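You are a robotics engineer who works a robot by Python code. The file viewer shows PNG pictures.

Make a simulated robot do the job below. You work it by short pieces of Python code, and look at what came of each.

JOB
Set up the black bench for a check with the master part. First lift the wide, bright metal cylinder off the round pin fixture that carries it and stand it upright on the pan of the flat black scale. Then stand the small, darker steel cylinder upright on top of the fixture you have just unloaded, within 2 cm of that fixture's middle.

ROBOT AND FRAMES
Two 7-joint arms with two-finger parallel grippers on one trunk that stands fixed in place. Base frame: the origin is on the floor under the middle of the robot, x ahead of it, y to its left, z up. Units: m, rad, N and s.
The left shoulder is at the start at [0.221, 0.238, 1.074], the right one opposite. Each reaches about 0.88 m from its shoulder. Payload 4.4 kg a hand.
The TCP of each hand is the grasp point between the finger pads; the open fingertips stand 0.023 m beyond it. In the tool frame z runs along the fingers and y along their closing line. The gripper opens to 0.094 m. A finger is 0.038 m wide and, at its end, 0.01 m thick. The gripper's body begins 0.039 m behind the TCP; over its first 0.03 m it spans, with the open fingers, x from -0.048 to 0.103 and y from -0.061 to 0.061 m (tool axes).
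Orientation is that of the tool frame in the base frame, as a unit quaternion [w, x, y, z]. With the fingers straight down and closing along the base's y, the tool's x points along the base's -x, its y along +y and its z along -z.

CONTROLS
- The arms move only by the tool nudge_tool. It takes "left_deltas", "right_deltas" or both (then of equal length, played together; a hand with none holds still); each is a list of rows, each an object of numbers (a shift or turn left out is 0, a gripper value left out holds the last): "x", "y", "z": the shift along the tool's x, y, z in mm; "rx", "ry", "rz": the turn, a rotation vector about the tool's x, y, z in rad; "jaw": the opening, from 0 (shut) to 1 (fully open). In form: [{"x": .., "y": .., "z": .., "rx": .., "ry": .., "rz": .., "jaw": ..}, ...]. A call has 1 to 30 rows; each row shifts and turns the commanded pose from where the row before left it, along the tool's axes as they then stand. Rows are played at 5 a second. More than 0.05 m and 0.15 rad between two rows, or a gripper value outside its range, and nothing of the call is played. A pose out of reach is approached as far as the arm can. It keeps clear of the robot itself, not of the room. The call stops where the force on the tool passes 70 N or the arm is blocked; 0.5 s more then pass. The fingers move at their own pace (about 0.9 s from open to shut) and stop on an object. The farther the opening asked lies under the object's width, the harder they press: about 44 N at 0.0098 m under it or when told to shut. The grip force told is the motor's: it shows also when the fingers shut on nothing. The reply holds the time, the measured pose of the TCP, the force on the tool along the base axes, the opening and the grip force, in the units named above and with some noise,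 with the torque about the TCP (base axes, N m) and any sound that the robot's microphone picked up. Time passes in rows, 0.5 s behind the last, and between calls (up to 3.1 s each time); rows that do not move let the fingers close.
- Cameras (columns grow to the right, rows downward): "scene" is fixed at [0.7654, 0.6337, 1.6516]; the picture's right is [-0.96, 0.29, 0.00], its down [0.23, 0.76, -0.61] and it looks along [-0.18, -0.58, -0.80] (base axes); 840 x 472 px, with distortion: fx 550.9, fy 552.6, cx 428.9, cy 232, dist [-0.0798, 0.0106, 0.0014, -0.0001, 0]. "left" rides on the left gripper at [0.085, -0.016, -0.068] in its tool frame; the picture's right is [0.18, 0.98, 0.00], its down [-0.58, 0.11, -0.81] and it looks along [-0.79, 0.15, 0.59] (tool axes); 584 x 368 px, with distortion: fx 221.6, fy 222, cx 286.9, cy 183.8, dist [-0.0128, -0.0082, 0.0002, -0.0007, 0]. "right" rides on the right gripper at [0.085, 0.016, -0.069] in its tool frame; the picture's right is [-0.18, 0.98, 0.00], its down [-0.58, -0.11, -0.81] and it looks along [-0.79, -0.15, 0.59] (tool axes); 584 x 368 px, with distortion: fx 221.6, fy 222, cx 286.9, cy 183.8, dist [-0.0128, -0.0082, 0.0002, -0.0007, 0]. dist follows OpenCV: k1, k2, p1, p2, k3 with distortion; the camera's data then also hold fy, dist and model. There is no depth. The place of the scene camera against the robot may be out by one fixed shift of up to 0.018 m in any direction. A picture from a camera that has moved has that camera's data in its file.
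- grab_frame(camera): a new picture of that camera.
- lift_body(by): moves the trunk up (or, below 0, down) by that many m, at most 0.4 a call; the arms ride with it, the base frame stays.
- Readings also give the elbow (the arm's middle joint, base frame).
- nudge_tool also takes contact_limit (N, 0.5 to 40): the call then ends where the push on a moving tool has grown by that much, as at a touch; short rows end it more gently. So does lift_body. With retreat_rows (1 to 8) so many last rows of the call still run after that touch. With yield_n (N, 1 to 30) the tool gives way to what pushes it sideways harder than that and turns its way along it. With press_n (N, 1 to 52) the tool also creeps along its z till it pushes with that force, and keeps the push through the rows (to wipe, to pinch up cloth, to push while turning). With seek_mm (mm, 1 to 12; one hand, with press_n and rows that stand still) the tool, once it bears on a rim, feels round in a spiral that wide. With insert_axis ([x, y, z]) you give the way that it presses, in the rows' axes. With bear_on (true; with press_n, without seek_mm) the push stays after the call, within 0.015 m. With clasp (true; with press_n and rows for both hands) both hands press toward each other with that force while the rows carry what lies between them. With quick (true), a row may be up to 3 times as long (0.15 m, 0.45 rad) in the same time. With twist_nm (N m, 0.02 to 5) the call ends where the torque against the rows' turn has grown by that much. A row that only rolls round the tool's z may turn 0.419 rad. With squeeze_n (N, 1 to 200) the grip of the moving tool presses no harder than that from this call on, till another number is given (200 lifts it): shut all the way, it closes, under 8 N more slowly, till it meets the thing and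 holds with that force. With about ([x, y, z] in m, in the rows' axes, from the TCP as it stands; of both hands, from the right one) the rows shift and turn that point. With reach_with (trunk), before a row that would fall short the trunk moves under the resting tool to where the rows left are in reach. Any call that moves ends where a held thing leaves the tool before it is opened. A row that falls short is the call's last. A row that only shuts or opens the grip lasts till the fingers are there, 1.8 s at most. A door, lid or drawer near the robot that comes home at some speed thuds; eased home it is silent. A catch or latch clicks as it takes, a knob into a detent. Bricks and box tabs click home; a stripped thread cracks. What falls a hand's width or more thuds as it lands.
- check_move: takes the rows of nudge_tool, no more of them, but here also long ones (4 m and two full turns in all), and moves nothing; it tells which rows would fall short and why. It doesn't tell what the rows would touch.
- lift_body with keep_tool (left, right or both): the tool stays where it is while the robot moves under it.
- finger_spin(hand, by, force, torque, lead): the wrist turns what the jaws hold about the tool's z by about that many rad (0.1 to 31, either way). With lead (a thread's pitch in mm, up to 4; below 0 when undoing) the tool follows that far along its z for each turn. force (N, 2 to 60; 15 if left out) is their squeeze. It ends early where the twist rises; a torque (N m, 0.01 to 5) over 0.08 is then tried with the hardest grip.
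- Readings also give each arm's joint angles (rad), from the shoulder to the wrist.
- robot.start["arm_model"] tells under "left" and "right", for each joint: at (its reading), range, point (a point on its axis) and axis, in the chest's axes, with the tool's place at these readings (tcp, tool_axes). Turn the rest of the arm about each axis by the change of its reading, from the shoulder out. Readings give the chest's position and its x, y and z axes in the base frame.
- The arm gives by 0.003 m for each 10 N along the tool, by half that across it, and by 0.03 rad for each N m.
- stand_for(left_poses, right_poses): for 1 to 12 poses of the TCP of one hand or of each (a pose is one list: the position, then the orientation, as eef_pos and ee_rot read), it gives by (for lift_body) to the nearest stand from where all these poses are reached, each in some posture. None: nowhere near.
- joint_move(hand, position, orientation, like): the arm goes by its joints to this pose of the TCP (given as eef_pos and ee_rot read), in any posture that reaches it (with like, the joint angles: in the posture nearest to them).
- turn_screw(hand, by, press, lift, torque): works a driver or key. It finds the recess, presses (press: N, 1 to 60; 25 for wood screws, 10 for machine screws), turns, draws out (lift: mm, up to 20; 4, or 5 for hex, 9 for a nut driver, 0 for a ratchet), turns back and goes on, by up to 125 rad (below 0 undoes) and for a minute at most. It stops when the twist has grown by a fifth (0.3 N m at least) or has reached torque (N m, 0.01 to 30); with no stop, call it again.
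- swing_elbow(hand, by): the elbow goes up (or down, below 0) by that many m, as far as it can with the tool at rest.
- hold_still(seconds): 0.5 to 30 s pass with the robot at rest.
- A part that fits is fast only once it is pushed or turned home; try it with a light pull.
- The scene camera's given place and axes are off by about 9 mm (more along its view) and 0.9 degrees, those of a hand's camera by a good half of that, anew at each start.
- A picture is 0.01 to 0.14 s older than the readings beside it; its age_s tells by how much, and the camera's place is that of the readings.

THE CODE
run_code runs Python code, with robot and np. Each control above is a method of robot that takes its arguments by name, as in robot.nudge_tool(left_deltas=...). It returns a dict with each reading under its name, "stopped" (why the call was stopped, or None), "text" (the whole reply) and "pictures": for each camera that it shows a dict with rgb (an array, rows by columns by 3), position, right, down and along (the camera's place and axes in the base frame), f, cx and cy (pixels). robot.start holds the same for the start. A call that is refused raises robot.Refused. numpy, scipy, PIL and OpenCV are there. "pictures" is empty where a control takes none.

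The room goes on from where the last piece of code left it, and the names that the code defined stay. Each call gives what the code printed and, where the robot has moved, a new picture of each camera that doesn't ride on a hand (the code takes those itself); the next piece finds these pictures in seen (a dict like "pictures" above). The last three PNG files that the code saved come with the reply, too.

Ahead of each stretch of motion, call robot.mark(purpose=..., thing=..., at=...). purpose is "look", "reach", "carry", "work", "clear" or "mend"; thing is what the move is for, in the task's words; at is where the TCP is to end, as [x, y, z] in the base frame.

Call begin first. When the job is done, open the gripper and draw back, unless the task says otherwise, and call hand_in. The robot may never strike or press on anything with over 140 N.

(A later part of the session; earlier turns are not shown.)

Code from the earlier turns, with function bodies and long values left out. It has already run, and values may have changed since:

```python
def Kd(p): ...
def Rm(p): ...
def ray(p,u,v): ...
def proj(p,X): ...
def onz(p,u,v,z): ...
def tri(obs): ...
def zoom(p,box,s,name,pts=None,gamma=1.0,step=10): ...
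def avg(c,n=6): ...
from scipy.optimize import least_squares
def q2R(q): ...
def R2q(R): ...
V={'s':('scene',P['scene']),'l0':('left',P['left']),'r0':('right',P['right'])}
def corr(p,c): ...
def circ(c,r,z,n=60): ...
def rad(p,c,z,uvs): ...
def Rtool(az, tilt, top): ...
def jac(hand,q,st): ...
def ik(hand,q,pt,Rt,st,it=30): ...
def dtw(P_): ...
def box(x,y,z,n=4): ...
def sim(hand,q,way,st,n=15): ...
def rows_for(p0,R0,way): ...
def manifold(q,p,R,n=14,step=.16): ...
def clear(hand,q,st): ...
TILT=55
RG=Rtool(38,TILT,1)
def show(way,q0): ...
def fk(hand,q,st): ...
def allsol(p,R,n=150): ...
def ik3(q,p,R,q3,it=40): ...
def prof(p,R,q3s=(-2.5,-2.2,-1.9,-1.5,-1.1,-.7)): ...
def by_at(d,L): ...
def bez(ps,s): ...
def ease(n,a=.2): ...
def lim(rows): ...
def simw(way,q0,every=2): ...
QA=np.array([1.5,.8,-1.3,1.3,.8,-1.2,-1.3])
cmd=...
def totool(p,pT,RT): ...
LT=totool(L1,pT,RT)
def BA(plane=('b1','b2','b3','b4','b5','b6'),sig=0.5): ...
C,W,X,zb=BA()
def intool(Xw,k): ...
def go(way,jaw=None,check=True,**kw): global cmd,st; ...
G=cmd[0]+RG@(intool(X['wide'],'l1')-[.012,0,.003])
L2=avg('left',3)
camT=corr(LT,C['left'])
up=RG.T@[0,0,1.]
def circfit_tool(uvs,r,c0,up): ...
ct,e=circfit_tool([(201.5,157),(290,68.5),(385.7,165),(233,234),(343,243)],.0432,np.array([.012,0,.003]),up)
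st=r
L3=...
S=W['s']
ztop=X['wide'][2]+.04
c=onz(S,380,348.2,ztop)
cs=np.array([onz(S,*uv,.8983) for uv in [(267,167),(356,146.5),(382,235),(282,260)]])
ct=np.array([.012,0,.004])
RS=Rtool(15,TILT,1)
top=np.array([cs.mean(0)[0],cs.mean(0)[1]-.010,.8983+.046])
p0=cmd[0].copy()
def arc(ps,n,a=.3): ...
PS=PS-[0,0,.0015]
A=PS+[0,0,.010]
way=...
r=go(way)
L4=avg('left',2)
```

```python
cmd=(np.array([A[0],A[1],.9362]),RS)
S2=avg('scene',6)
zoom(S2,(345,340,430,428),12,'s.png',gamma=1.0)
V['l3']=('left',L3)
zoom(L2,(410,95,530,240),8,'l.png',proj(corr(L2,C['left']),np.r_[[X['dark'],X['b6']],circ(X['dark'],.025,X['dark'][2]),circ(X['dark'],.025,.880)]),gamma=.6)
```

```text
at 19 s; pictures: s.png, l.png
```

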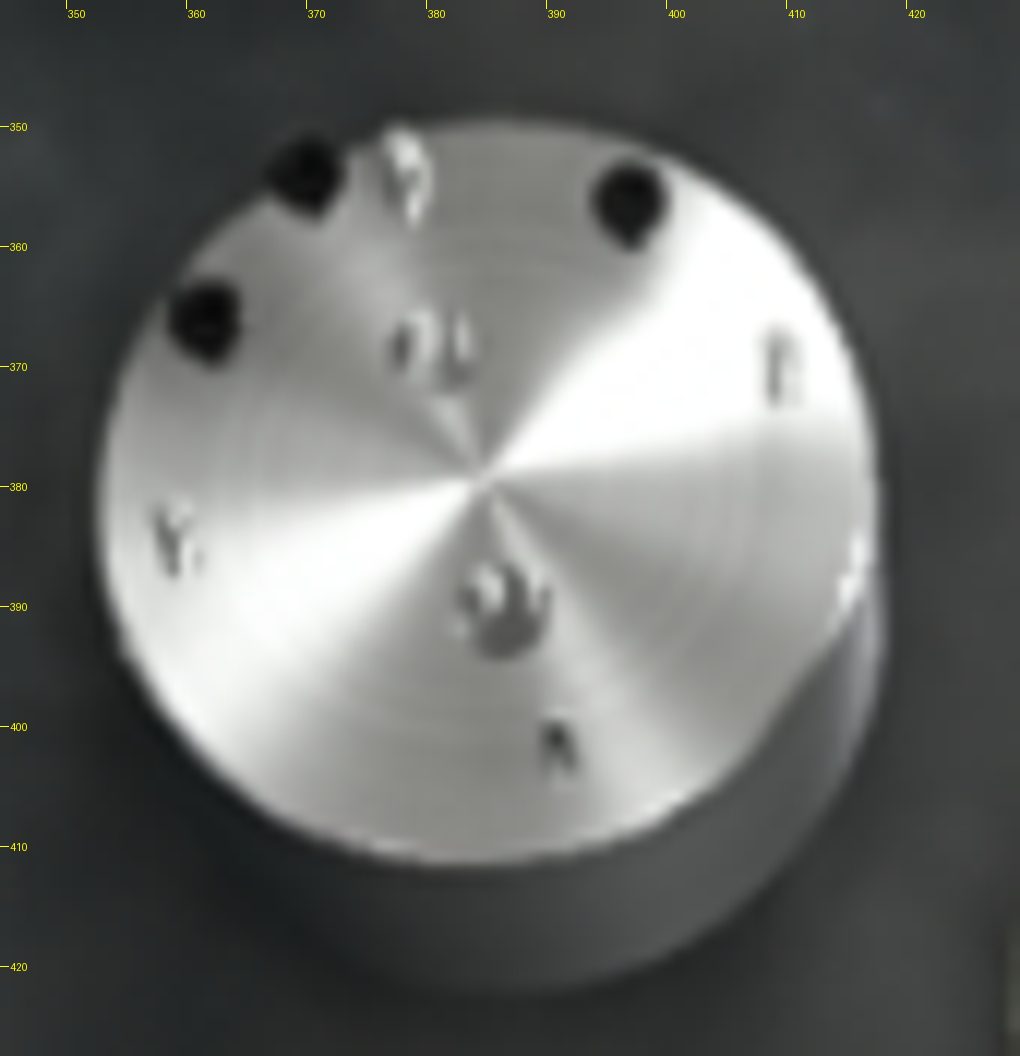

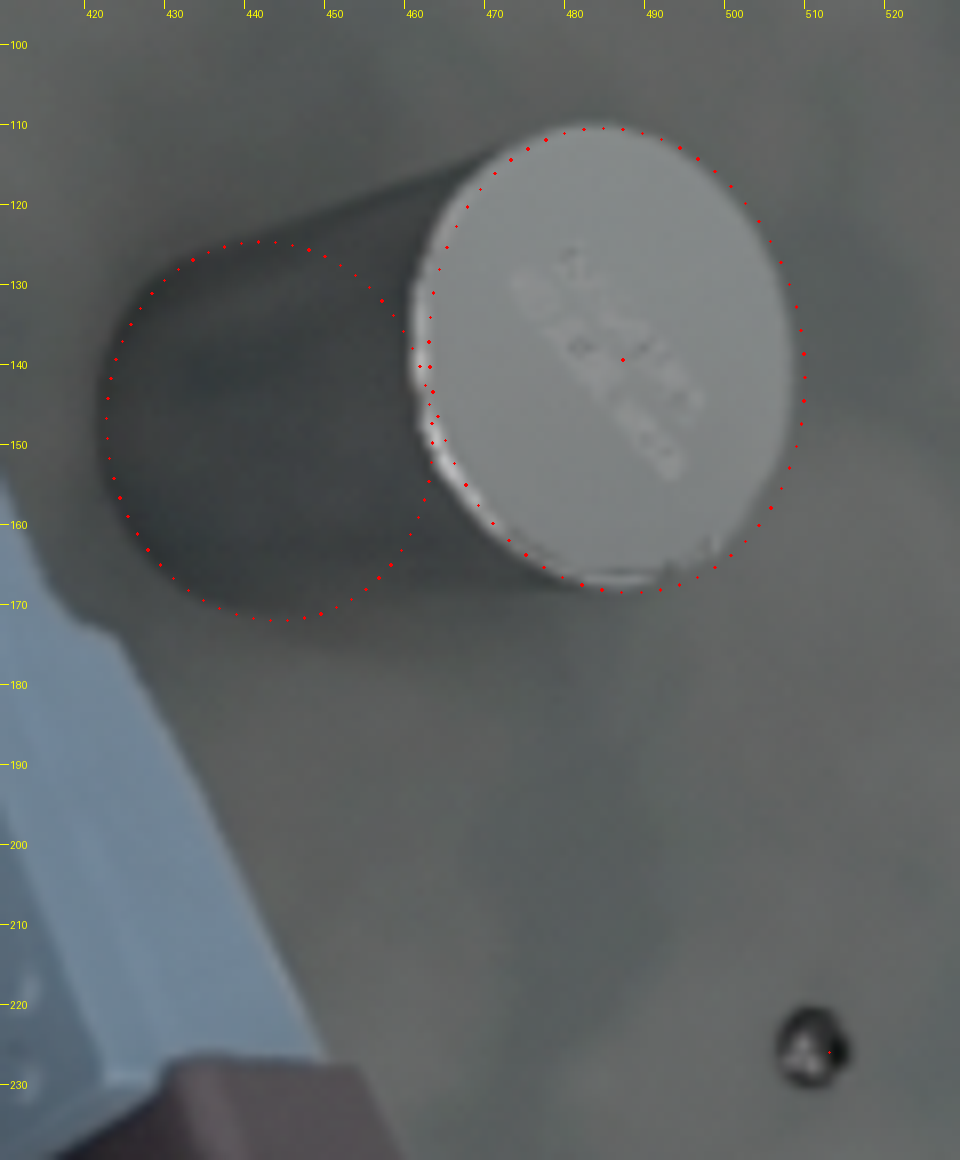

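```python
for z in(.922,.926,.93): print(z,onz(S,384.6,379.3,z))
zf=.927; F=onz(S,384.6,379.3,zf)
for uv in[(359.3,386.5),(379,357),(409.8,372.3),(391.5,404),(362.3,368.7),(370.8,356.5),(397,358.8),(380.6,368.5),(386.3,390.3),(352.6,381),(417.6,378),(386,349.6),(383,411.6)]:
    d=onz(S,*uv,zf)-F; print(uv,np.round(d[:2],4),round(np.linalg.norm(d),4))
F2=onz(S,359.5,285.3,zf); print('F2',F2,rad(S,F2,zf,[(330.5,288),(388.8,285)]))
# the small box on the hand's back, from the first scene picture
p_=np.array(robot.start['left_eef_pos'])
for uv in[(638,158),(652,180),(628,179),(642,200)]:
    d=ray(S,*uv); x=S['position']+d*(p_[0]+.048-S['position'][0])/d[0]; print(np.round((x-p_)*[-1,1,-1],3))
t=np.linspace(0,2*np.pi,16,endpoint=False)
HB=np.r_[box((-.019,.019),(-.058,.058),(-.02,.023)),box((-.027,.027),(-.066,.066),(-.06,-.039),6),box((-.03,.03),(-.055,.055),(-.1,-.05),6),box((-.05,-.02),(-.02,.02),(-.1,-.045),6),np.array([[.042*np.cos(a),.042*np.sin(a),z] for a in t for z in(-.1,-.12,-.14,-.16,-.18)])]
def dcyl(P_,c,r,ztop):
    rr=np.linalg.norm(P_[:,:2]-c[:2],axis=1)-r; dz=P_[:,2]-ztop
    return float(np.where(dz>0,np.hypot(np.maximum(rr,0),dz),np.maximum(rr,dz)).min())
for tilt in(45,50,55):
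  for az in(10,20,30,38):
    R=Rtool(az,tilt,1); h=np.array([np.cos(np.radians(az)),np.sin(np.radians(az)),0]); Dp=X['dark']-.004*h
    ck=robot.check_move(left_deltas=rows_for(cmd[0],cmd[1],[(cmd[0]+[0,0,.08],cmd[1]),(Dp+[0,0,.07],R),(Dp,R)]))['text']
    print(tilt,az,round(dcyl(Dp+HB@R.T,F2,.043,.942),3),min(prof(Dp,R)),min(prof(Dp+[-.02,0,.06],R)),round(ik3(QA,Dp,R,-1.5)[0][3],2),ck[:60])
  R=Rtool(38,tilt,1); Pp=F+[0,0,.045]; print('  place',min(prof(Pp,R)),clear('left',ik3(QA,Pp,R,-1.5)[0],st))
```

```text
0.922 [0.74479364 0.35411554 0.922     ]
0.926 [0.74493896 0.3557247  0.926     ]
0.93 [0.74508428 0.35733385 0.93      ]
(359.3, 386.5) [0.0352 0.0001] 0.0352
(379, 357) [-0.0006 -0.0336] 0.0336
(409.8, 372.3) [-0.0355  0.0002] 0.0355
(391.5, 404) [-0.0003  0.0358] 0.0358
(362.3, 368.7) [ 0.0256 -0.0235] 0.0348
(370.8, 356.5) [ 0.0102 -0.0376] 0.039
(397, 358.8) [-0.0238 -0.0239] 0.0337
(380.6, 368.5) [ 0.0014 -0.0166] 0.0167
(386.3, 390.3) [0.0016 0.0156] 0.0157
(352.6, 381) [ 0.0422 -0.0101] 0.0434
(417.6, 378) [-0.0434  0.0111] 0.0448
(386, 349.6) [-0.0126 -0.0416] 0.0435
(383, 411.6) [0.013  0.0424] 0.0444
F2 [0.74482257 0.20160825 0.927     ] [0.0438, 0.0443]
[-0.048 -0.015 -0.081]
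[-0.048  0.014 -0.078]
[-0.048 -0.017 -0.047]
[-0.048  0.013 -0.046]
45 10 0.012 0.054 0.037 0.71 every row is in reach
45 20 0.012 0.072 0.05 0.65 every row is in reach
45 30 0.012 0.094 0.064 0.52 every row is in reach
45 38 0.013 0.129 0.077 0.27 every row is in reach
  place 0.024 {'hand': 0.017, 'wrist': 0.069, 'fore': 0.024, 'upper': 0.174}
50 10 0.003 0.053 0.038 0.77 every row is in reach
50 20 0.005 0.071 0.051 0.71 every row is in reach
50 30 0.003 0.093 0.065 0.59 every row is in reach
50 38 0.007 0.12 0.078 0.4 every row is in reach
  place 0.031 {'hand': 0.017, 'wrist': 0.075, 'fore': 0.031, 'upper': 0.174}
55 10 -0.0 0.053 0.039 0.81 every row is in reach
55 20 -0.0 0.071 0.052 0.75 every row is in reach
55 30 -0.0 0.093 0.067 0.63 every row is in reach
55 38 -0.0 0.119 0.08 0.45 every row is in reach
  place 0.037 {'hand': 0.017, 'wrist': 0.081, 'fore': 0.037, 'upper': 0.175}
at 19 s; pictures: scene
```

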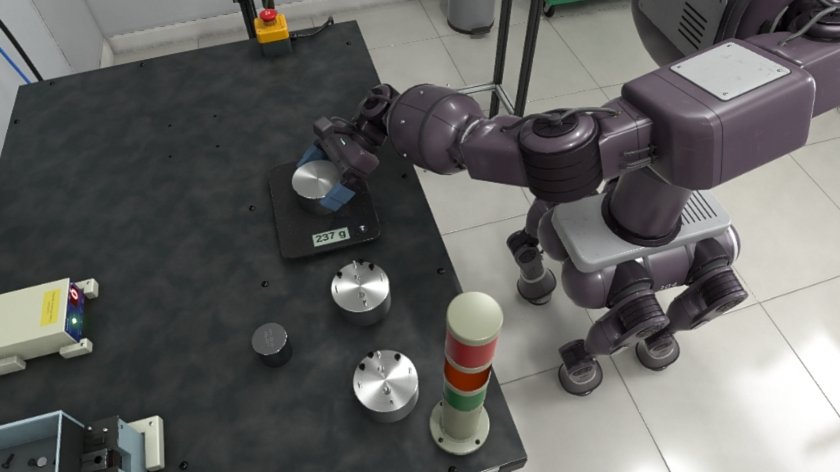

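```python
HB=np.r_[box((-.019,.019),(.047,.058),(-.02,.023)),box((-.019,.019),(-.058,-.047),(-.02,.023)),box((-.027,.027),(-.066,.066),(-.06,-.039),7),box((-.03,.03),(-.055,.055),(-.1,-.05),6),box((-.049,-.02),(-.018,.018),(-.083,-.045),6),np.array([[.042*np.cos(a),.042*np.sin(a),z] for a in t for z in(-.1,-.12,-.14,-.16,-.18)])]
T2=48; AZ=22; RD=Rtool(AZ,T2,1); hD=np.array([np.cos(np.radians(AZ)),np.sin(np.radians(AZ)),0])
DP=X['dark']-.003*hD+[0,0.0005,.0015]
p0=cmd[0]-[0,0,.0008]; Wc=p0+RS@ct; hS=np.array([np.cos(np.radians(15)),np.sin(np.radians(15)),0])
dirn=np.array([0,0,1.])-.25*hS; p1=p0+dirn*.042
Q=np.r_[[p0+(p1-p0)*s for s in np.linspace(0,1,30)[:-1]],[bez([p1,p1+dirn*.045,DP-RD[:,2]*.10+[0,-.05,.02],DP-RD[:,2]*.06+[0,0,.03],DP],s) for s in np.linspace(0,1,300)]]
L=np.r_[0,np.cumsum(np.linalg.norm(np.diff(Q,axis=0),axis=1))]; Lt=L[-1]; L/=Lt
def sm(x): x=np.clip(x,0,1); return x*x*(3-2*x)
ss=ease(20,.42); way=[];jw=[]
for s in ss:
    k=sm((s-.2)/.55); way.append((np.array([np.interp(s,L,Q[:,i]) for i in range(3)]),Rtool(15+(AZ-15)*k,55+(T2-55)*k,1))); jw.append(1-.18*k)
print(Lt,lim(rows_for(p0,RS,way)))
for (p,R),j in zip(way,jw): print(np.round(p,3),round(j,2),[round(dcyl(p+HB@R.T,*o),3) for o in((Wc,.044,.944),(F2,.044,.942),(X['dark'],.025,.9253))],min(prof(p,R,(-1.9,-1.5,-1.1))))
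```

```text
0.3910947041697821 (np.float64(33.653469071693486), np.float64(0.040049298036748136))
[ 0.759 -0.021  0.937] 1.0 [0.003, 0.117, 0.212] 0.164
[ 0.758 -0.021  0.943] 1.0 [0.003, 0.118, 0.214] 0.163
[ 0.755 -0.022  0.953] 1.0 [0.003, 0.118, 0.217] 0.16
[ 0.752 -0.023  0.966] 1.0 [0.004, 0.12, 0.221] 0.156
[ 0.749 -0.022  0.984] 1.0 [0.012, 0.122, 0.227] 0.151
[ 0.752 -0.005  0.997] 1.0 [0.024, 0.108, 0.215] 0.137
[0.76  0.019 1.003] 1.0 [0.03, 0.087, 0.195] 0.124
[0.77  0.047 1.006] 0.98 [0.034, 0.065, 0.171] 0.112
[0.783 0.078 1.007] 0.94 [0.037, 0.046, 0.145] 0.103
[0.795 0.109 1.006] 0.9 [0.056, 0.036, 0.119] 0.098
[0.809 0.14  1.003] 0.86 [0.074, 0.032, 0.095] 0.091
[0.823 0.17  0.996] 0.83 [0.091, 0.033, 0.073] 0.083
[0.836 0.195 0.988] 0.82 [0.109, 0.039, 0.053] 0.075
[0.849 0.215 0.977] 0.82 [0.124, 0.029, 0.037] 0.068
[0.86  0.23  0.965] 0.82 [0.135, 0.018, 0.026] 0.065
[0.869 0.239 0.952] 0.82 [0.14, 0.016, 0.021] 0.065
[0.877 0.244 0.942] 0.82 [0.143, 0.014, 0.022] 0.067
[0.882 0.247 0.933] 0.82 [0.145, 0.012, 0.022] 0.071
[0.885 0.248 0.928] 0.82 [0.146, 0.01, 0.022] 0.073
[0.886 0.249 0.927] 0.82 [0.146, 0.011, 0.022] 0.074
at 19 s; pictures: none, as the robot has not moved
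```

```python
robot.mark(purpose='clear',thing='wide, bright metal cylinder',at=[float(v) for v in p0])
rows=rows_for(cmd[0],RS,[(p0,RS)])+[{'jaw':1.0}]
r=robot.nudge_tool(left_deltas=rows); st=r; cmd=(p0,RS)
print(r['stopped'],r['left_eef_pos'],r['left_ee_rot'],r['left_finger_gap'],r['left_grasp_force'],r['left_force'])
if not r['stopped'] and r['left_finger_gap']>.093 and np.linalg.norm(r['left_force'])<3:
    robot.mark(purpose='reach',thing='small, darker steel cylinder',at=[float(v) for v in DP])
    go(way,jaw=jw)
L5=avg('left',3)
zoom(L5,(0,0,584,368),2,'l.png',proj(corr(L5,C['left']),np.r_[[X['dark']],circ(X['dark'],.025,X['dark'][2])]),step=50)
zoom(avg('scene',2),(230,130,450,400),4,'s.png',gamma=.7)
```

```text
None [0.7591, -0.0208, 0.9355] [-0.06, 0.88, 0.114, 0.457] 0.0942 0.0 [-0.2, 0.2, -0.3]
stopped: None
time: 24.3
left_eef_pos: [0.8844, 0.2453, 0.9417]
left_ee_rot: [-0.093, 0.898, 0.168, 0.397]
left_force: [-3.8, -3.2, 27.3]
left_moment: [0.93, 0.77, 0.13]
left_finger_gap: 0.0777
left_grasp_force: 0.0
left_joint angles: [1.389, 0.513, -1.443, 0.667, 0.763, -0.822, -1.881]
left_elbow: [0.4641, 0.3039, 1.153]
left joints allow a turn about the tool's z of: [1.222, -5.411]
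trunk travel left (down, up): [-0.24, 0.149]
chest position: [0.0592, -0.0016, 1.2335]
at 24 s; pictures: scene, l.png, s.png
```

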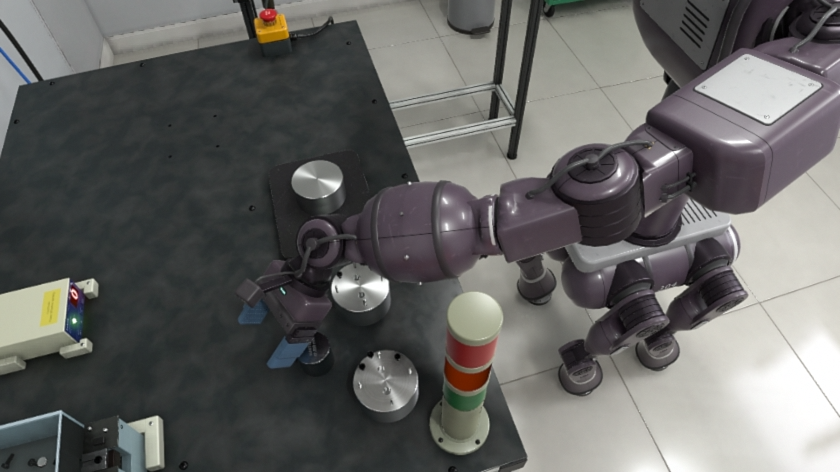

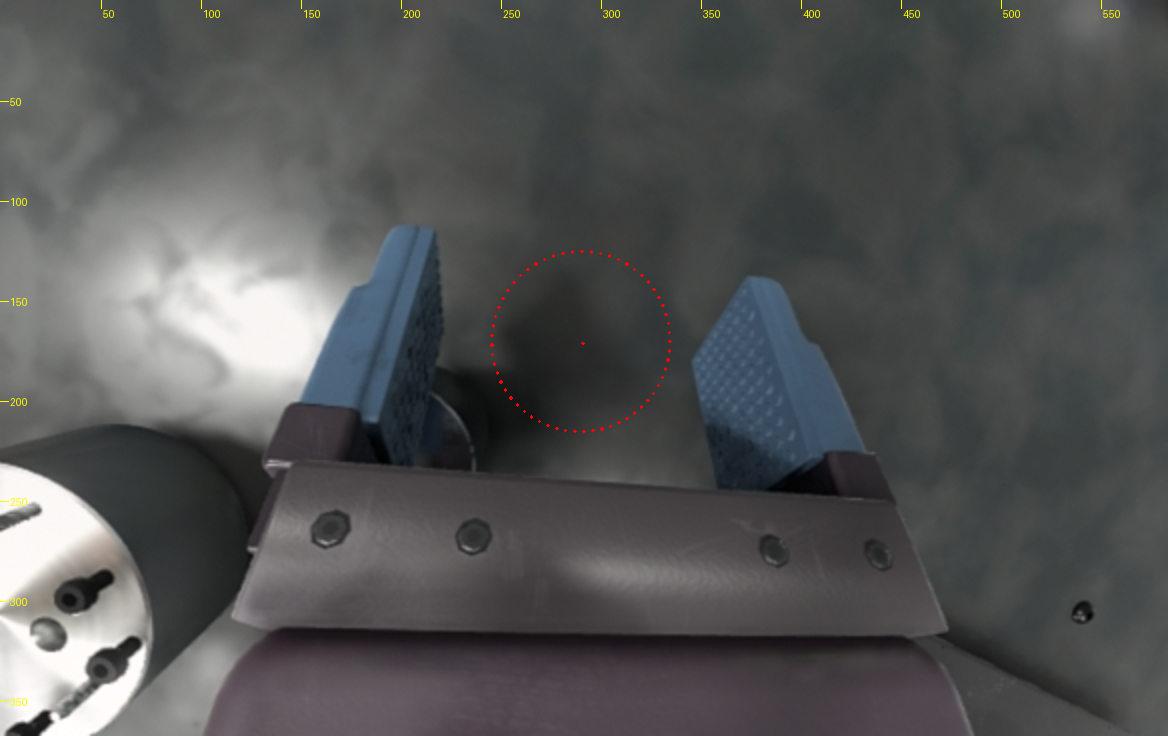

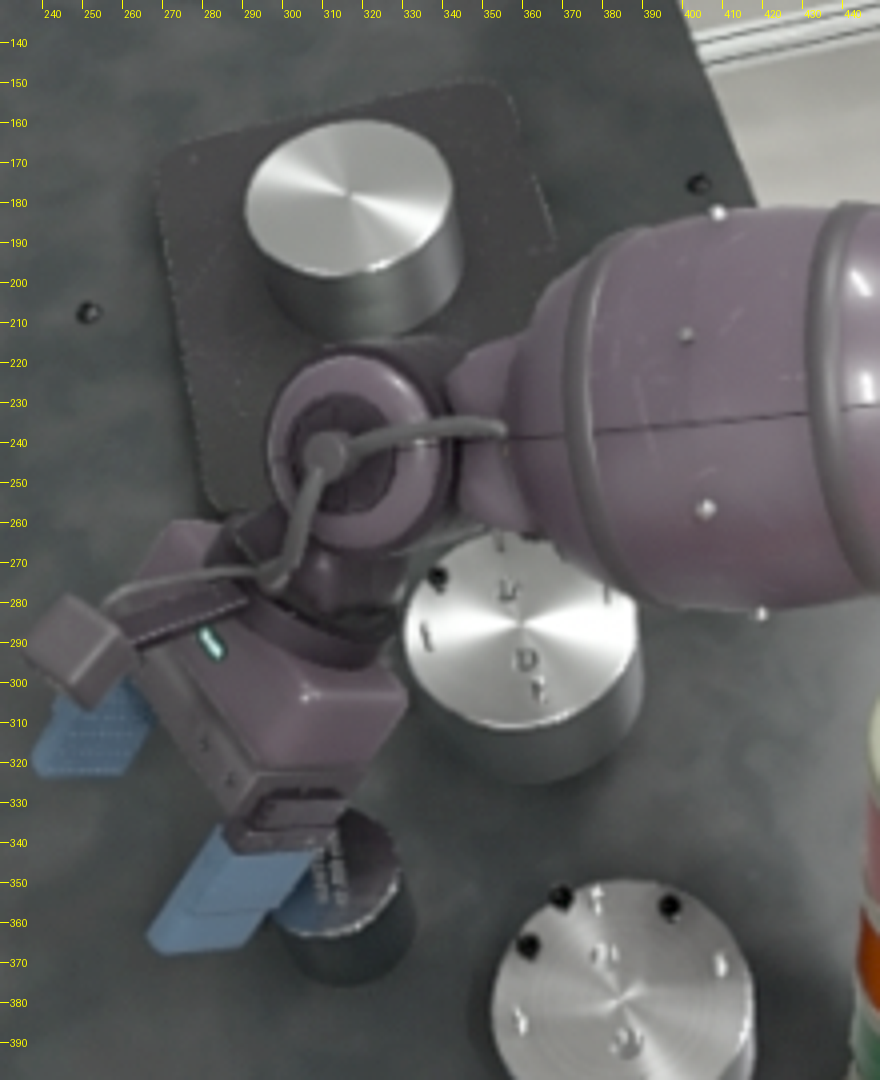

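```python
S3=avg('scene',4)
def circfit(p,uvs,r,z):
    Q_=np.array([onz(p,*uv,z) for uv in uvs]); s=least_squares(lambda c:np.linalg.norm(Q_[:,:2]-c,axis=1)-r,Q_[:,:2].mean(0),x_scale=.01); return np.r_[s.x,z],np.round(s.fun,4)
D2,e=circfit(S,[(329.6,346),(311,363.6),(299,358),(317,331.7),(324,358)],.025,.9253); print(D2,e)
zoom(S3,(255,300,365,390),10,'s.png',proj(S,np.r_[circ(D2,.025,.9253),circ(D2,.025,.880)]),gamma=.6)
zoom(L5,(0,170,270,368),5,'l.png',proj(corr(L5,C['left']),np.r_[circ(D2,.025,.9253),circ(D2,.025,.880),circ(F,.044,.926),[F]]),gamma=.7)
def handpts(gap):
    g=gap/2
    return np.r_[box((-.019,.019),(g,g+.011),(-.0,.023)),box((-.019,.019),(-g-.011,-g),(-.0,.023)),box((-.021,.021),(g,g+.016),(-.039,0)),box((-.021,.021),(-g-.016,-g),(-.039,0)),box((-.027,.027),(-max(.05,g+.016),max(.05,g+.016)),(-.06,-.039),9),box((-.03,.03),(-.055,.055),(-.1,-.055),7),box((-.049,-.02),(-.018,.018),(-.083,-.045),6),np.array([[.042*np.cos(a),.042*np.sin(a),z] for a in t for z in(-.1,-.12,-.14,-.16,-.18)])]
HB=handpts(.072)
for tilt in(30,35,40,45):
  for az in(-10,0,10,20,30,45,60):
    R=Rtool(az,tilt,1); Dp=D2+[0,0,.0015]
    print(tilt,az,round(dcyl(Dp+HB@R.T,F2,.042,.942),3),round(dcyl(Dp+HB@R.T,F,.042,.942),3),min(prof(Dp,R)),min(prof(Dp+[-.01,0,.06],R)))
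  for az in(38,50,62,75):
    R=Rtool(az,tilt,1); Pp=F+[0,0,.045]; print('  place',az,prof(Pp,R),clear('left',ik3(QA,Pp,R,-1.5)[0],st))
```

```text
[0.83108445 0.28004496 0.9253    ] [-0.0006  0.     -0.0013 -0.001  -0.0002]
30 -10 0.009 0.011 0.003 -0.003
30 0 0.01 0.009 0.011 0.006
30 10 0.013 0.008 0.021 0.014
30 20 0.008 0.01 0.03 0.022
30 30 0.007 0.015 0.04 0.031
30 45 0.008 0.021 0.057 0.043
30 60 0.007 0.019 0.08 0.058
  place 38 [0.023, 0.011, 0.005, 0.002, 0.003, 0.01] {'hand': 0.017, 'wrist': 0.049, 'fore': 0.002, 'upper': 0.171}
  place 50 [0.032, 0.018, 0.01, 0.006, 0.007, 0.014] {'hand': 0.019, 'wrist': 0.063, 'fore': 0.006, 'upper': 0.159}
  place 62 [0.038, 0.023, 0.013, 0.008, 0.009, 0.018] {'hand': 0.019, 'wrist': 0.076, 'fore': 0.008, 'upper': 0.148}
  place 75 [0.044, 0.027, 0.015, 0.009, 0.01, 0.02] {'hand': 0.02, 'wrist': 0.088, 'fore': 0.009, 'upper': 0.138}
35 -10 0.006 0.008 0.0 -0.003
35 0 0.007 0.006 0.011 0.007
35 10 0.01 0.005 0.021 0.016
35 20 0.004 0.008 0.031 0.025
35 30 0.002 0.015 0.042 0.034
35 45 0.004 0.021 0.059 0.047
35 60 0.002 0.019 0.083 0.062
  place 38 [0.031, 0.019, 0.013, 0.01, 0.012, 0.019] {'hand': 0.017, 'wrist': 0.055, 'fore': 0.01, 'upper': 0.173}
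  place 50 [0.04, 0.026, 0.017, 0.013, 0.015, 0.023] {'hand': 0.019, 'wrist': 0.071, 'fore': 0.013, 'upper': 0.16}
  place 62 [0.048, 0.031, 0.02, 0.015, 0.017, 0.027] {'hand': 0.02, 'wrist': 0.085, 'fore': 0.015, 'upper': 0.147}
  place 75 [0.053, 0.035, 0.023, 0.017, 0.018, 0.029] {'hand': 0.02, 'wrist': 0.098, 'fore': 0.017, 'upper': 0.136}
40 -10 0.004 0.005 0.0 -0.003
40 0 0.004 0.003 0.012 0.008
40 10 0.007 0.002 0.023 0.019
40 20 -0.001 0.007 0.034 0.028
40 30 -0.001 0.015 0.045 0.037
40 45 -0.001 0.021 0.062 0.05
40 60 -0.001 0.019 0.088 0.067
  place 38 [0.038, 0.027, 0.02, 0.018, 0.02, 0.028] {'hand': 0.017, 'wrist': 0.062, 'fore': 0.018, 'upper': 0.174}
  place 50 [0.048, 0.033, 0.025, 0.021, 0.024, 0.032] {'hand': 0.019, 'wrist': 0.078, 'fore': 0.021, 'upper': 0.159}
  place 62 [0.056, 0.038, 0.028, 0.022, 0.025, 0.035] {'hand': 0.021, 'wrist': 0.093, 'fore': 0.022, 'upper': 0.146}
  place 75 [0.062, 0.043, 0.03, 0.023, 0.026, 0.037] {'hand': 0.02, 'wrist': 0.107, 'fore': 0.023, 'upper': 0.134}
45 -10 0.002 0.002 0.0 -0.002
45 0 0.001 -0.0 0.013 0.011
45 10 0.002 0.001 0.025 0.022
45 20 -0.002 0.005 0.037 0.032
45 30 -0.005 0.015 0.048 0.041
45 45 -0.003 0.021 0.066 0.054
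45 60 -0.004 0.019 0.093 0.071
  place 38 [0.045, 0.033, 0.027, 0.025, 0.028, 0.036] {'hand': 0.017, 'wrist': 0.069, 'fore': 0.025, 'upper': 0.175}
  place 50 [0.055, 0.04, 0.031, 0.028, 0.031, 0.04] {'hand': 0.019, 'wrist': 0.086, 'fore': 0.028, 'upper': 0.159}
  place 62 [0.064, 0.045, 0.034, 0.029, 0.032, 0.044] {'hand': 0.023, 'wrist': 0.101, 'fore': 0.029, 'upper': 0.145}
  place 75 [0.071, 0.05, 0.037, 0.03, 0.033, 0.046] {'hand': 0.02, 'wrist': 0.116, 'fore': 0.03, 'upper': 0.133}
at 24 s; pictures: s.png, l.png
```

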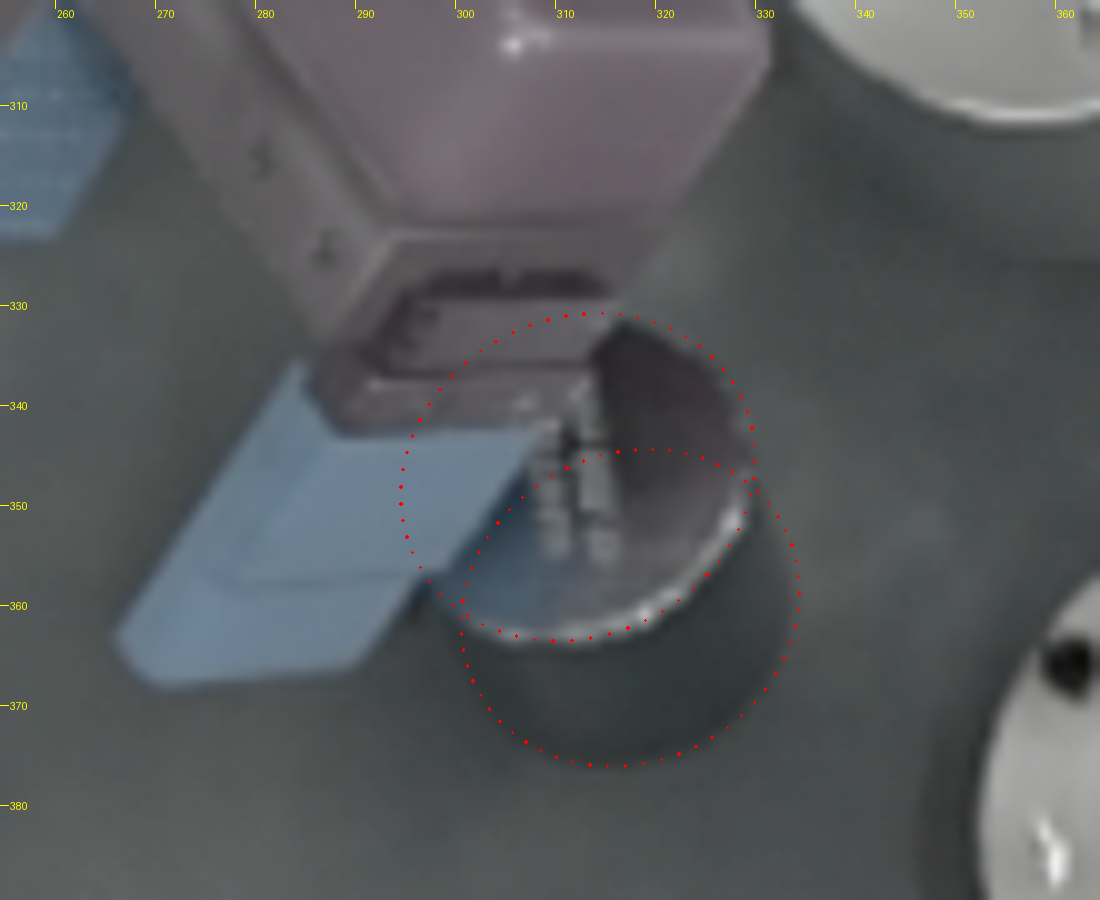

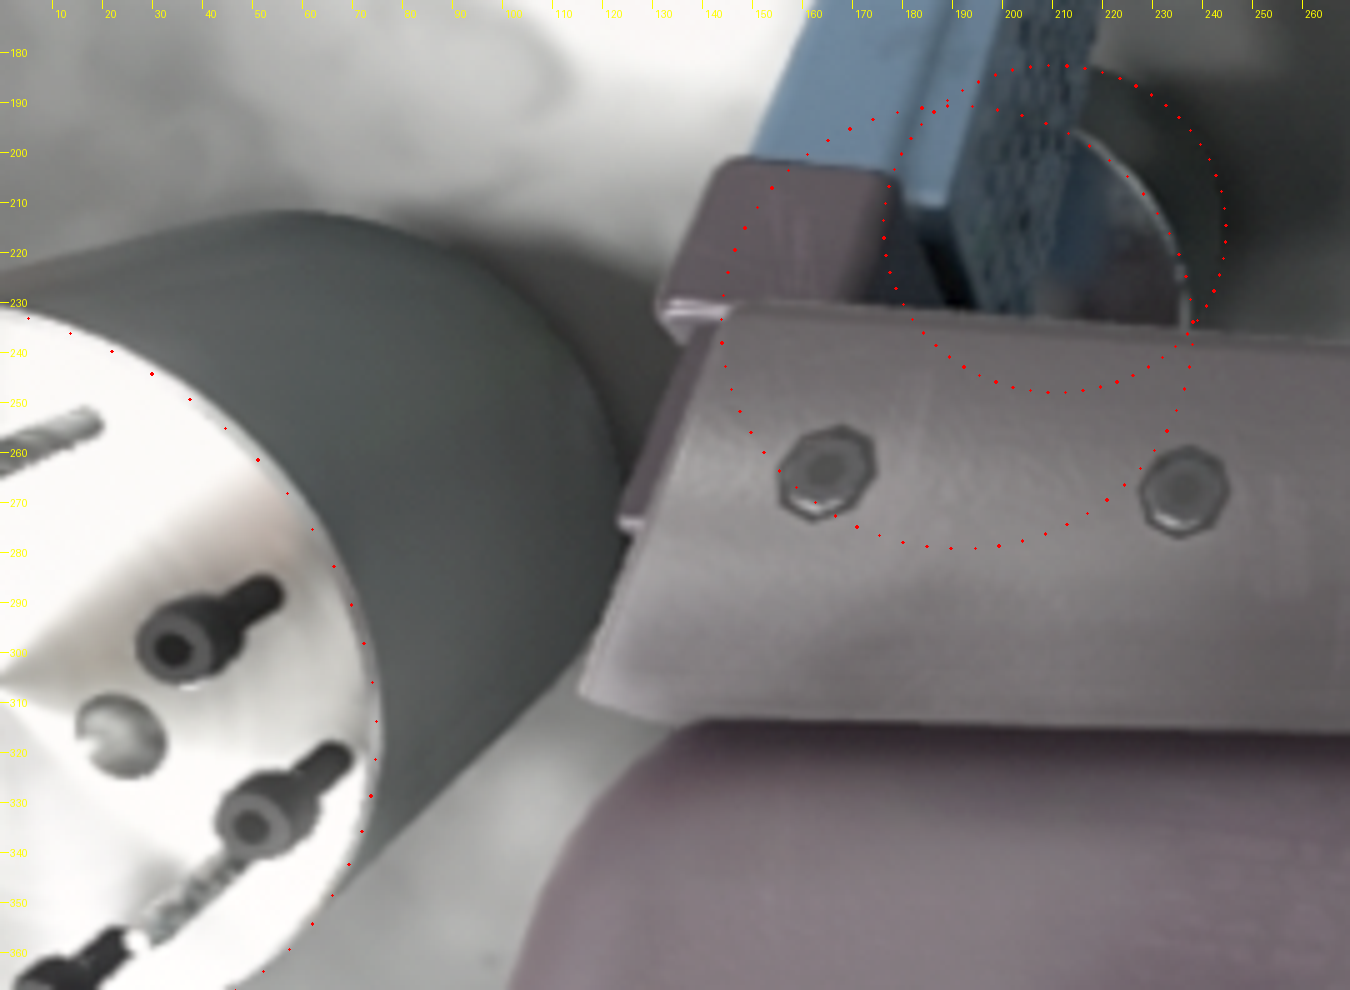

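```python
F=np.array([.7449,.3555,.926])
pinsF=[(onz(S,*uv,.927),r_) for uv,r_ in[((359.3,386.5),.002),((379,357),.002),((409.8,372.3),.002),((391.5,404),.002),((362.3,368.7),.004),((370.8,356.5),.004),((397,358.8),.004)]]
pinsF2=[(onz(S,*uv,.927),r_) for uv,r_ in[((337,291),.002),((355,266.5),.002),((381.7,279.7),.002),((364.6,304.5),.002),((339.7,276.5),.004),((361,263),.004),((371.3,268.5),.004)]]
print([np.round(p[:2]-F2[:2],3) for p,_ in pinsF2])
def dfix(P_,c,pins): return round(min([dcyl(P_,c,.044,.927)]+[dcyl(P_,p,r_,.942) for p,r_ in pins]),4)
def handpts(gap):
    g=gap/2; tt=np.linspace(0,2*np.pi,40,endpoint=False)
    return np.r_[box((-.019,.019),(g,g+.011),(-.0,.022),6),box((-.019,.019),(-g-.011,-g),(-.0,.022),6),box((-.021,.021),(g,g+.016),(-.039,0),8),box((-.021,.021),(-g-.016,-g),(-.039,0),8),box((-.027,.027),(-max(.05,g+.016),max(.05,g+.016)),(-.06,-.039),20),box((-.03,.03),(-.055,.055),(-.1,-.055),20),box((-.049,-.02),(-.018,.018),(-.083,-.045),10),np.array([[.042*np.cos(a),.042*np.sin(a),z] for a in tt for z in np.arange(-.1,-.19,-.01)])]
HB=handpts(.072)
for tilt in(40,43,46):
  for az in(14,18,22,26,30):
   for off in(0,-.004):
    R=Rtool(az,tilt,1); h=np.array([np.cos(np.radians(az)),np.sin(np.radians(az)),0]); Dp=D2+[0,0,.003]-off*h; H=Dp+HB@R.T
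    print(tilt,az,off,dfix(H,F2,pinsF2),dfix(H,F,pinsF),min(prof(Dp,R,(-1.5,-1.1))),min(prof(Dp+[0,0,.08],R,(-1.5,-1.1))))
```

```text
[array([ 0.035, -0.   ]), array([-0.001, -0.035]), array([-0.035,  0.   ]), array([0.   , 0.034]), array([ 0.026, -0.024]), array([-0.011, -0.039]), array([-0.024, -0.024])]
40 14 0 0.009 0.0094 0.027 0.021
40 14 -0.004 0.0116 0.0099 0.027 0.02
40 18 0 0.0072 0.0093 0.032 0.025
40 18 -0.004 0.01 0.0099 0.031 0.024
40 22 0 0.0061 0.0102 0.036 0.028
40 22 -0.004 0.0091 0.0105 0.035 0.027
40 26 0 0.0057 0.0123 0.04 0.032
40 26 -0.004 0.0087 0.013 0.039 0.031
40 30 0 0.0058 0.0133 0.044 0.036
40 30 -0.004 0.009 0.0142 0.044 0.035
43 14 0 0.0071 0.0061 0.029 0.022
43 14 -0.004 0.0095 0.0078 0.028 0.022
43 18 0 0.0052 0.0062 0.033 0.027
43 18 -0.004 0.0077 0.0068 0.033 0.026
43 22 0 0.0043 0.0083 0.037 0.03
43 22 -0.004 0.0066 0.0079 0.037 0.029
43 26 0 0.0038 0.0118 0.042 0.034
43 26 -0.004 0.0062 0.0112 0.041 0.033
43 30 0 0.004 0.0132 0.046 0.038
43 30 -0.004 0.0063 0.0138 0.046 0.037
46 14 0 0.0051 0.0029 0.03 0.024
46 14 -0.004 0.0073 0.0049 0.03 0.023
46 18 0 0.0034 0.0031 0.035 0.028
46 18 -0.004 0.0053 0.0038 0.034 0.027
46 22 0 0.0018 0.0068 0.039 0.032
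46 22 -0.004 0.0041 0.0059 0.039 0.031
46 26 0 0.001 0.0115 0.044 0.036
46 26 -0.004 0.0037 0.0102 0.043 0.035
46 30 0 0.001 0.0129 0.048 0.04
46 30 -0.004 0.0037 0.0135 0.048 0.039
at 24 s; pictures: none, as the robot has not moved
```

```python
T3=41;AZ3=27; R3=Rtool(AZ3,T3,1); h3=np.array([np.cos(np.radians(AZ3)),np.sin(np.radians(AZ3)),0])
DP3=D2+.002*h3+[0,0,.002]; A3=DP3+[0,0,.037]
robot.mark(purpose='mend',thing='small, darker steel cylinder',at=[float(v) for v in A3])
p0=cmd[0].copy(); p1=p0+[0,0,.032]
Q=np.r_[[p0+(p1-p0)*s for s in np.linspace(0,1,30)[:-1]],[bez([p1,p1+[0,0,.02],A3+[0,0,.017],A3],s) for s in np.linspace(0,1,200)]]
L=np.r_[0,np.cumsum(np.linalg.norm(np.diff(Q,axis=0),axis=1))]; L/=L[-1]
way=[(np.array([np.interp(s,L,Q[:,i]) for i in range(3)]),Rtool(AZ+(AZ3-AZ)*sm((s-.3)/.6),T2+(T3-T2)*sm((s-.3)/.6),1)) for s in ease(10,.25)]
HB=handpts(.078)
for p,R in way:
    H=p+HB@R.T; print(np.round(p,3),round(dcyl(H,D2,.025,.9253),3),dfix(H,F2,pinsF2),dfix(H,F,pinsF),min(prof(p,R,(-1.5,-1.1))))
go(way,jaw=[.82]*5+[.77]*5)
L6=avg('left',3); S4=avg('scene',3)
zoom(L6,(0,60,460,368),3,'l.png',proj(corr(L6,C['left']),np.r_[[D2],circ(D2,.025,.9253),circ(F,.044,.926),[F]]),step=20,gamma=.7)
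zoom(S4,(240,230,520,440),4,'s.png',proj(S,circ(D2,.025,.9253)),gamma=.7)
```

```text
[0.886 0.249 0.93 ] -0.004 0.0209 0.0595 0.078
[0.886 0.249 0.938] -0.0 0.0249 0.0622 0.075
[0.886 0.249 0.952] 0.01 0.0348 0.0677 0.071
[0.884 0.25  0.965] 0.019 0.044 0.0717 0.066
[0.874 0.256 0.972] 0.019 0.0464 0.0665 0.057
[0.862 0.263 0.975] 0.021 0.0453 0.0582 0.05
[0.85  0.27  0.975] 0.021 0.0442 0.046 0.044
[0.839 0.277 0.972] 0.02 0.0431 0.0325 0.039
[0.833 0.281 0.967] 0.019 0.0408 0.0245 0.037
[0.833 0.281 0.964] 0.017 0.0388 0.0229 0.037
stopped: None
time: 26.9
left_eef_pos: [0.8326, 0.2799, 0.9665]
left_ee_rot: [-0.082, 0.91, 0.22, 0.341]
left_force: [0.7, 0.0, 0.2]
left_moment: [0.0, -0.01, 0.05]
left_finger_gap: 0.0728
left_grasp_force: 0.0
left_joint angles: [1.393, 0.761, -1.429, 1.07, 0.845, -1.019, -1.763]
left_elbow: [0.4436, 0.3892, 1.1898]
left joints allow a turn about the tool's z of: [1.396, -5.76]
trunk travel left (down, up): [-0.24, 0.149]
chest position: [0.0606, -0.0007, 1.2305]
at 27 s; pictures: scene, l.png, s.png
```

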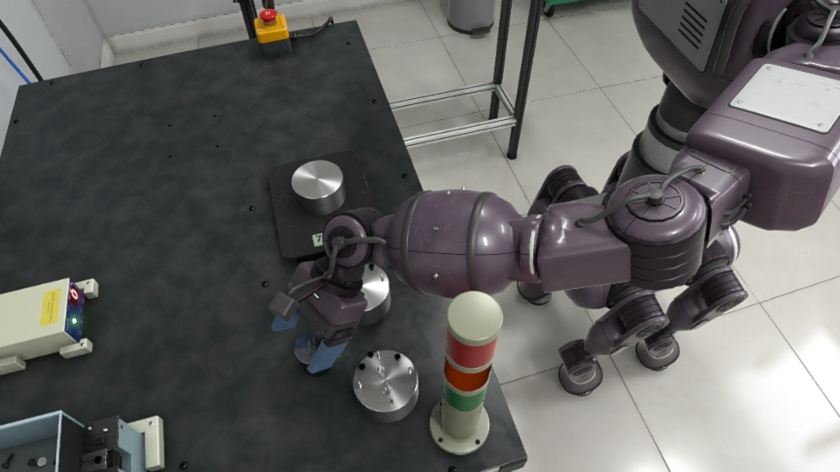

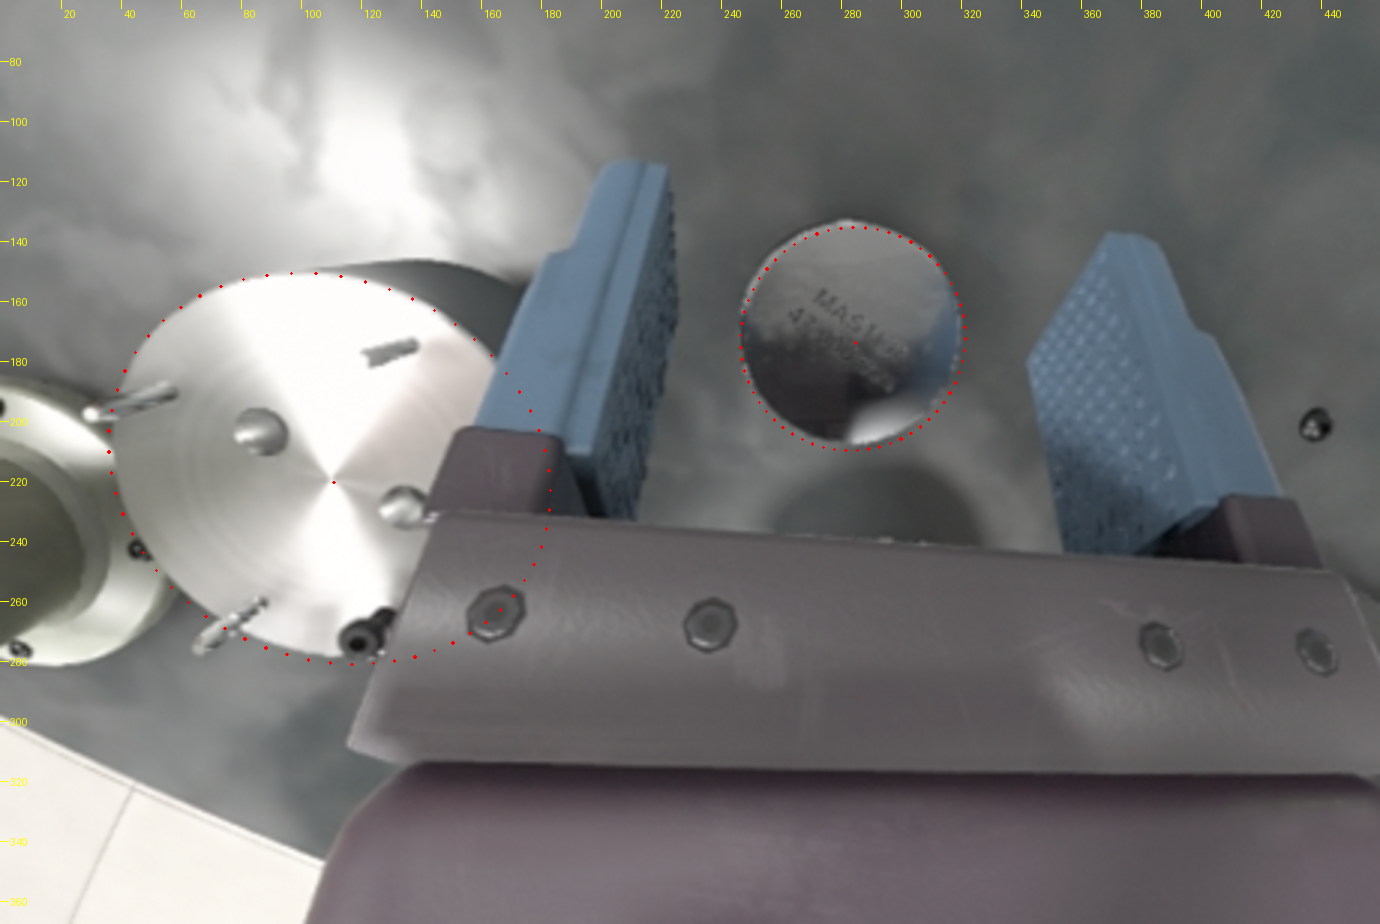

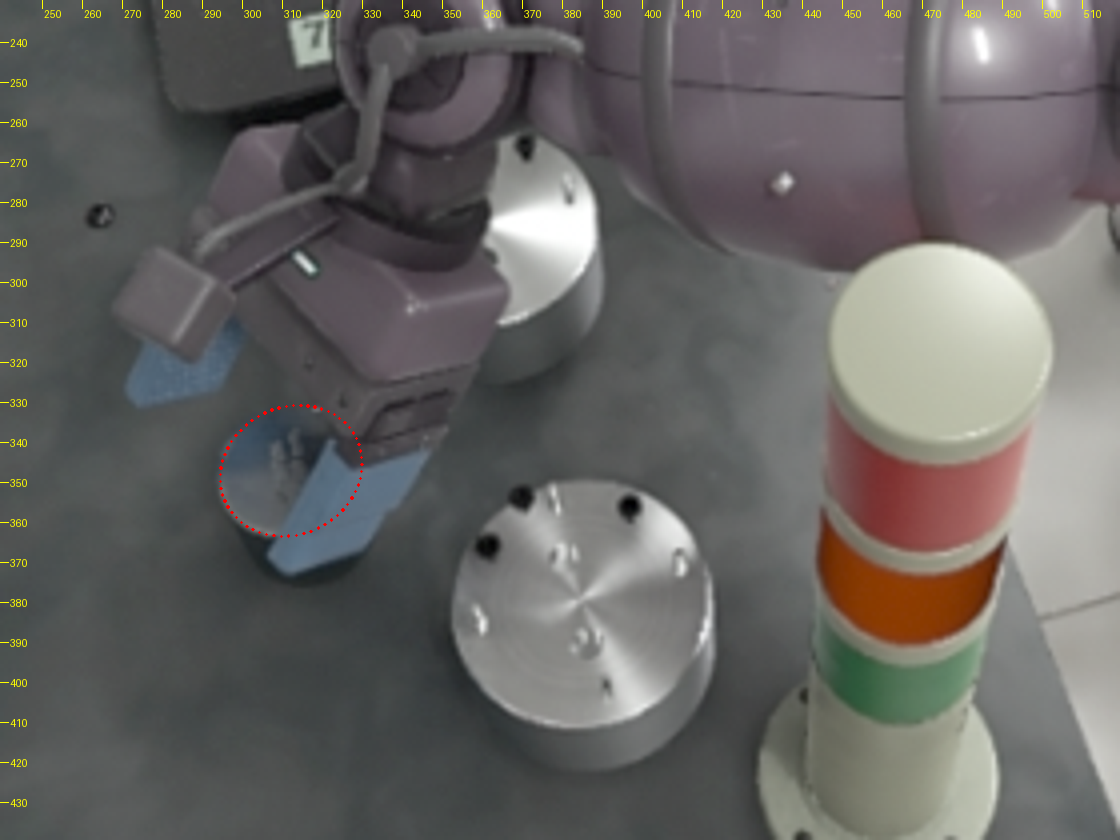

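```python
Lc=corr(L6,C['left'])
def pinh(p,b,tp,z0=.926):
    B_=onz(p,*b,z0); s=least_squares(lambda h:proj(p,B_+[0,0,h[0]])[0]-tp,[.01],x_scale=.01); return np.round(B_[:2]-F[:2],4),round(s.x[0],4),np.round(s.fun,1)
print(pinh(Lc,(56,190),(30,197.5)),pinh(Lc,(136,175),(122,178.7)),pinh(Lc,(87,260.5),(66,275.5)),pinh(Lc,(128,264.5),(119,273.3)))
print(pinh(corr(L5,C['left']),(52.5,288.5),(34,299.3)),pinh(corr(L5,C['left']),(66,321.5),(49.7,335.3)))
print('F',onz(Lc,110.5,219.5,.926),tri([(Lc,110.5,219.5),(S,384.6,379.3)]))
print('D',circfit(Lc,[(246.5,170),(283,133),(320,171),(283,207.7)],.025,.9253),tri([(Lc,283.4,170.7),(S,312.3,347)]))
zoom(L6,(20,140,190,290),7,'l.png',gamma=1.2)
```

```text
(array([0.0007, 0.0352]), np.float64(0.0167), array([0.1, 0.2])) (array([0.0347, 0.0007]), np.float64(0.0142), array([0.4, 1.1])) (array([-0.0337,  0.0005]), np.float64(0.0169), array([0.5, 0.6])) (array([-0.023 , -0.0226]), np.float64(0.0099), array([0.2, 0.2]))
(array([ 0.0263, -0.0236]), np.float64(0.0106), array([0.3, 0.5])) (array([ 0.0114, -0.0371]), np.float64(0.0105), array([-0.1, -0.1]))
F [0.74530185 0.35594599 0.926     ] (array([0.74508313, 0.35585426, 0.92594786]), [array([0. , 0.3]), array([-0.1,  0.1])])
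D (array([0.83201761, 0.28119097, 0.9253    ]), array([-0.0005,  0.    , -0.0005, -0.    ])) (array([0.83173186, 0.28194535, 0.92783722]), [array([-0.2,  1.5]), array([-0.5,  0.5])])
at 27 s; pictures: l.png
```

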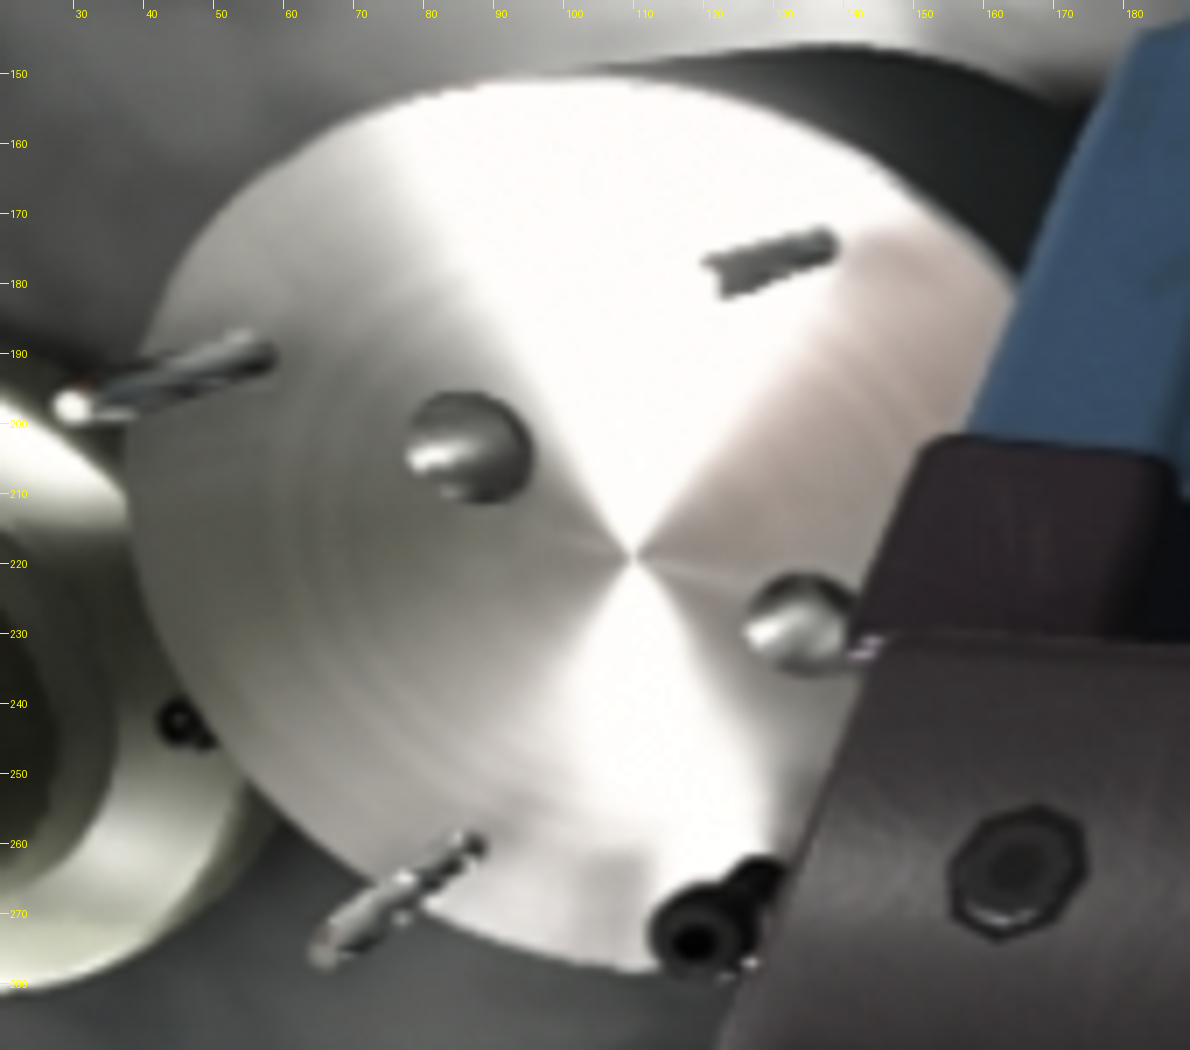

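```python
D3=np.array([.8318,.2811,.9253]); F=np.array([.7451,.3558,.926])
DP3=D3+.0015*h3+[0,.0004,.001]
robot.mark(purpose='reach',thing='small, darker steel cylinder',at=[float(v) for v in DP3])
p0=cmd[0].copy()
r=go([(p0+(DP3-p0)*s,R3) for s in ease(8,.2)],contact_limit=6)
L7=avg('left',3)
zoom(L7,(0,60,460,368),3,'l.png',proj(corr(L7,C['left']),np.r_[[D3],circ(D3,.025,.9253),circ(F,.044,.926),[F]]),step=20,gamma=.7)
```

```text
stopped: None
time: 29.1
left_eef_pos: [0.8331, 0.2811, 0.9263]
left_ee_rot: [-0.082, 0.91, 0.22, 0.341]
left_force: [-0.1, 0.1, -0.2]
left_moment: [0.0, 0.01, 0.0]
left_finger_gap: 0.0728
left_grasp_force: 0.1
left_joint angles: [1.346, 0.714, -1.438, 1.002, 0.81, -0.965, -1.749]
left_elbow: [0.441, 0.3798, 1.1616]
left joints allow a turn about the tool's z of: [1.396, -5.76]
trunk travel left (down, up): [-0.24, 0.149]
chest position: [0.0604, -0.0006, 1.2305]
at 29 s; pictures: scene, l.png
```

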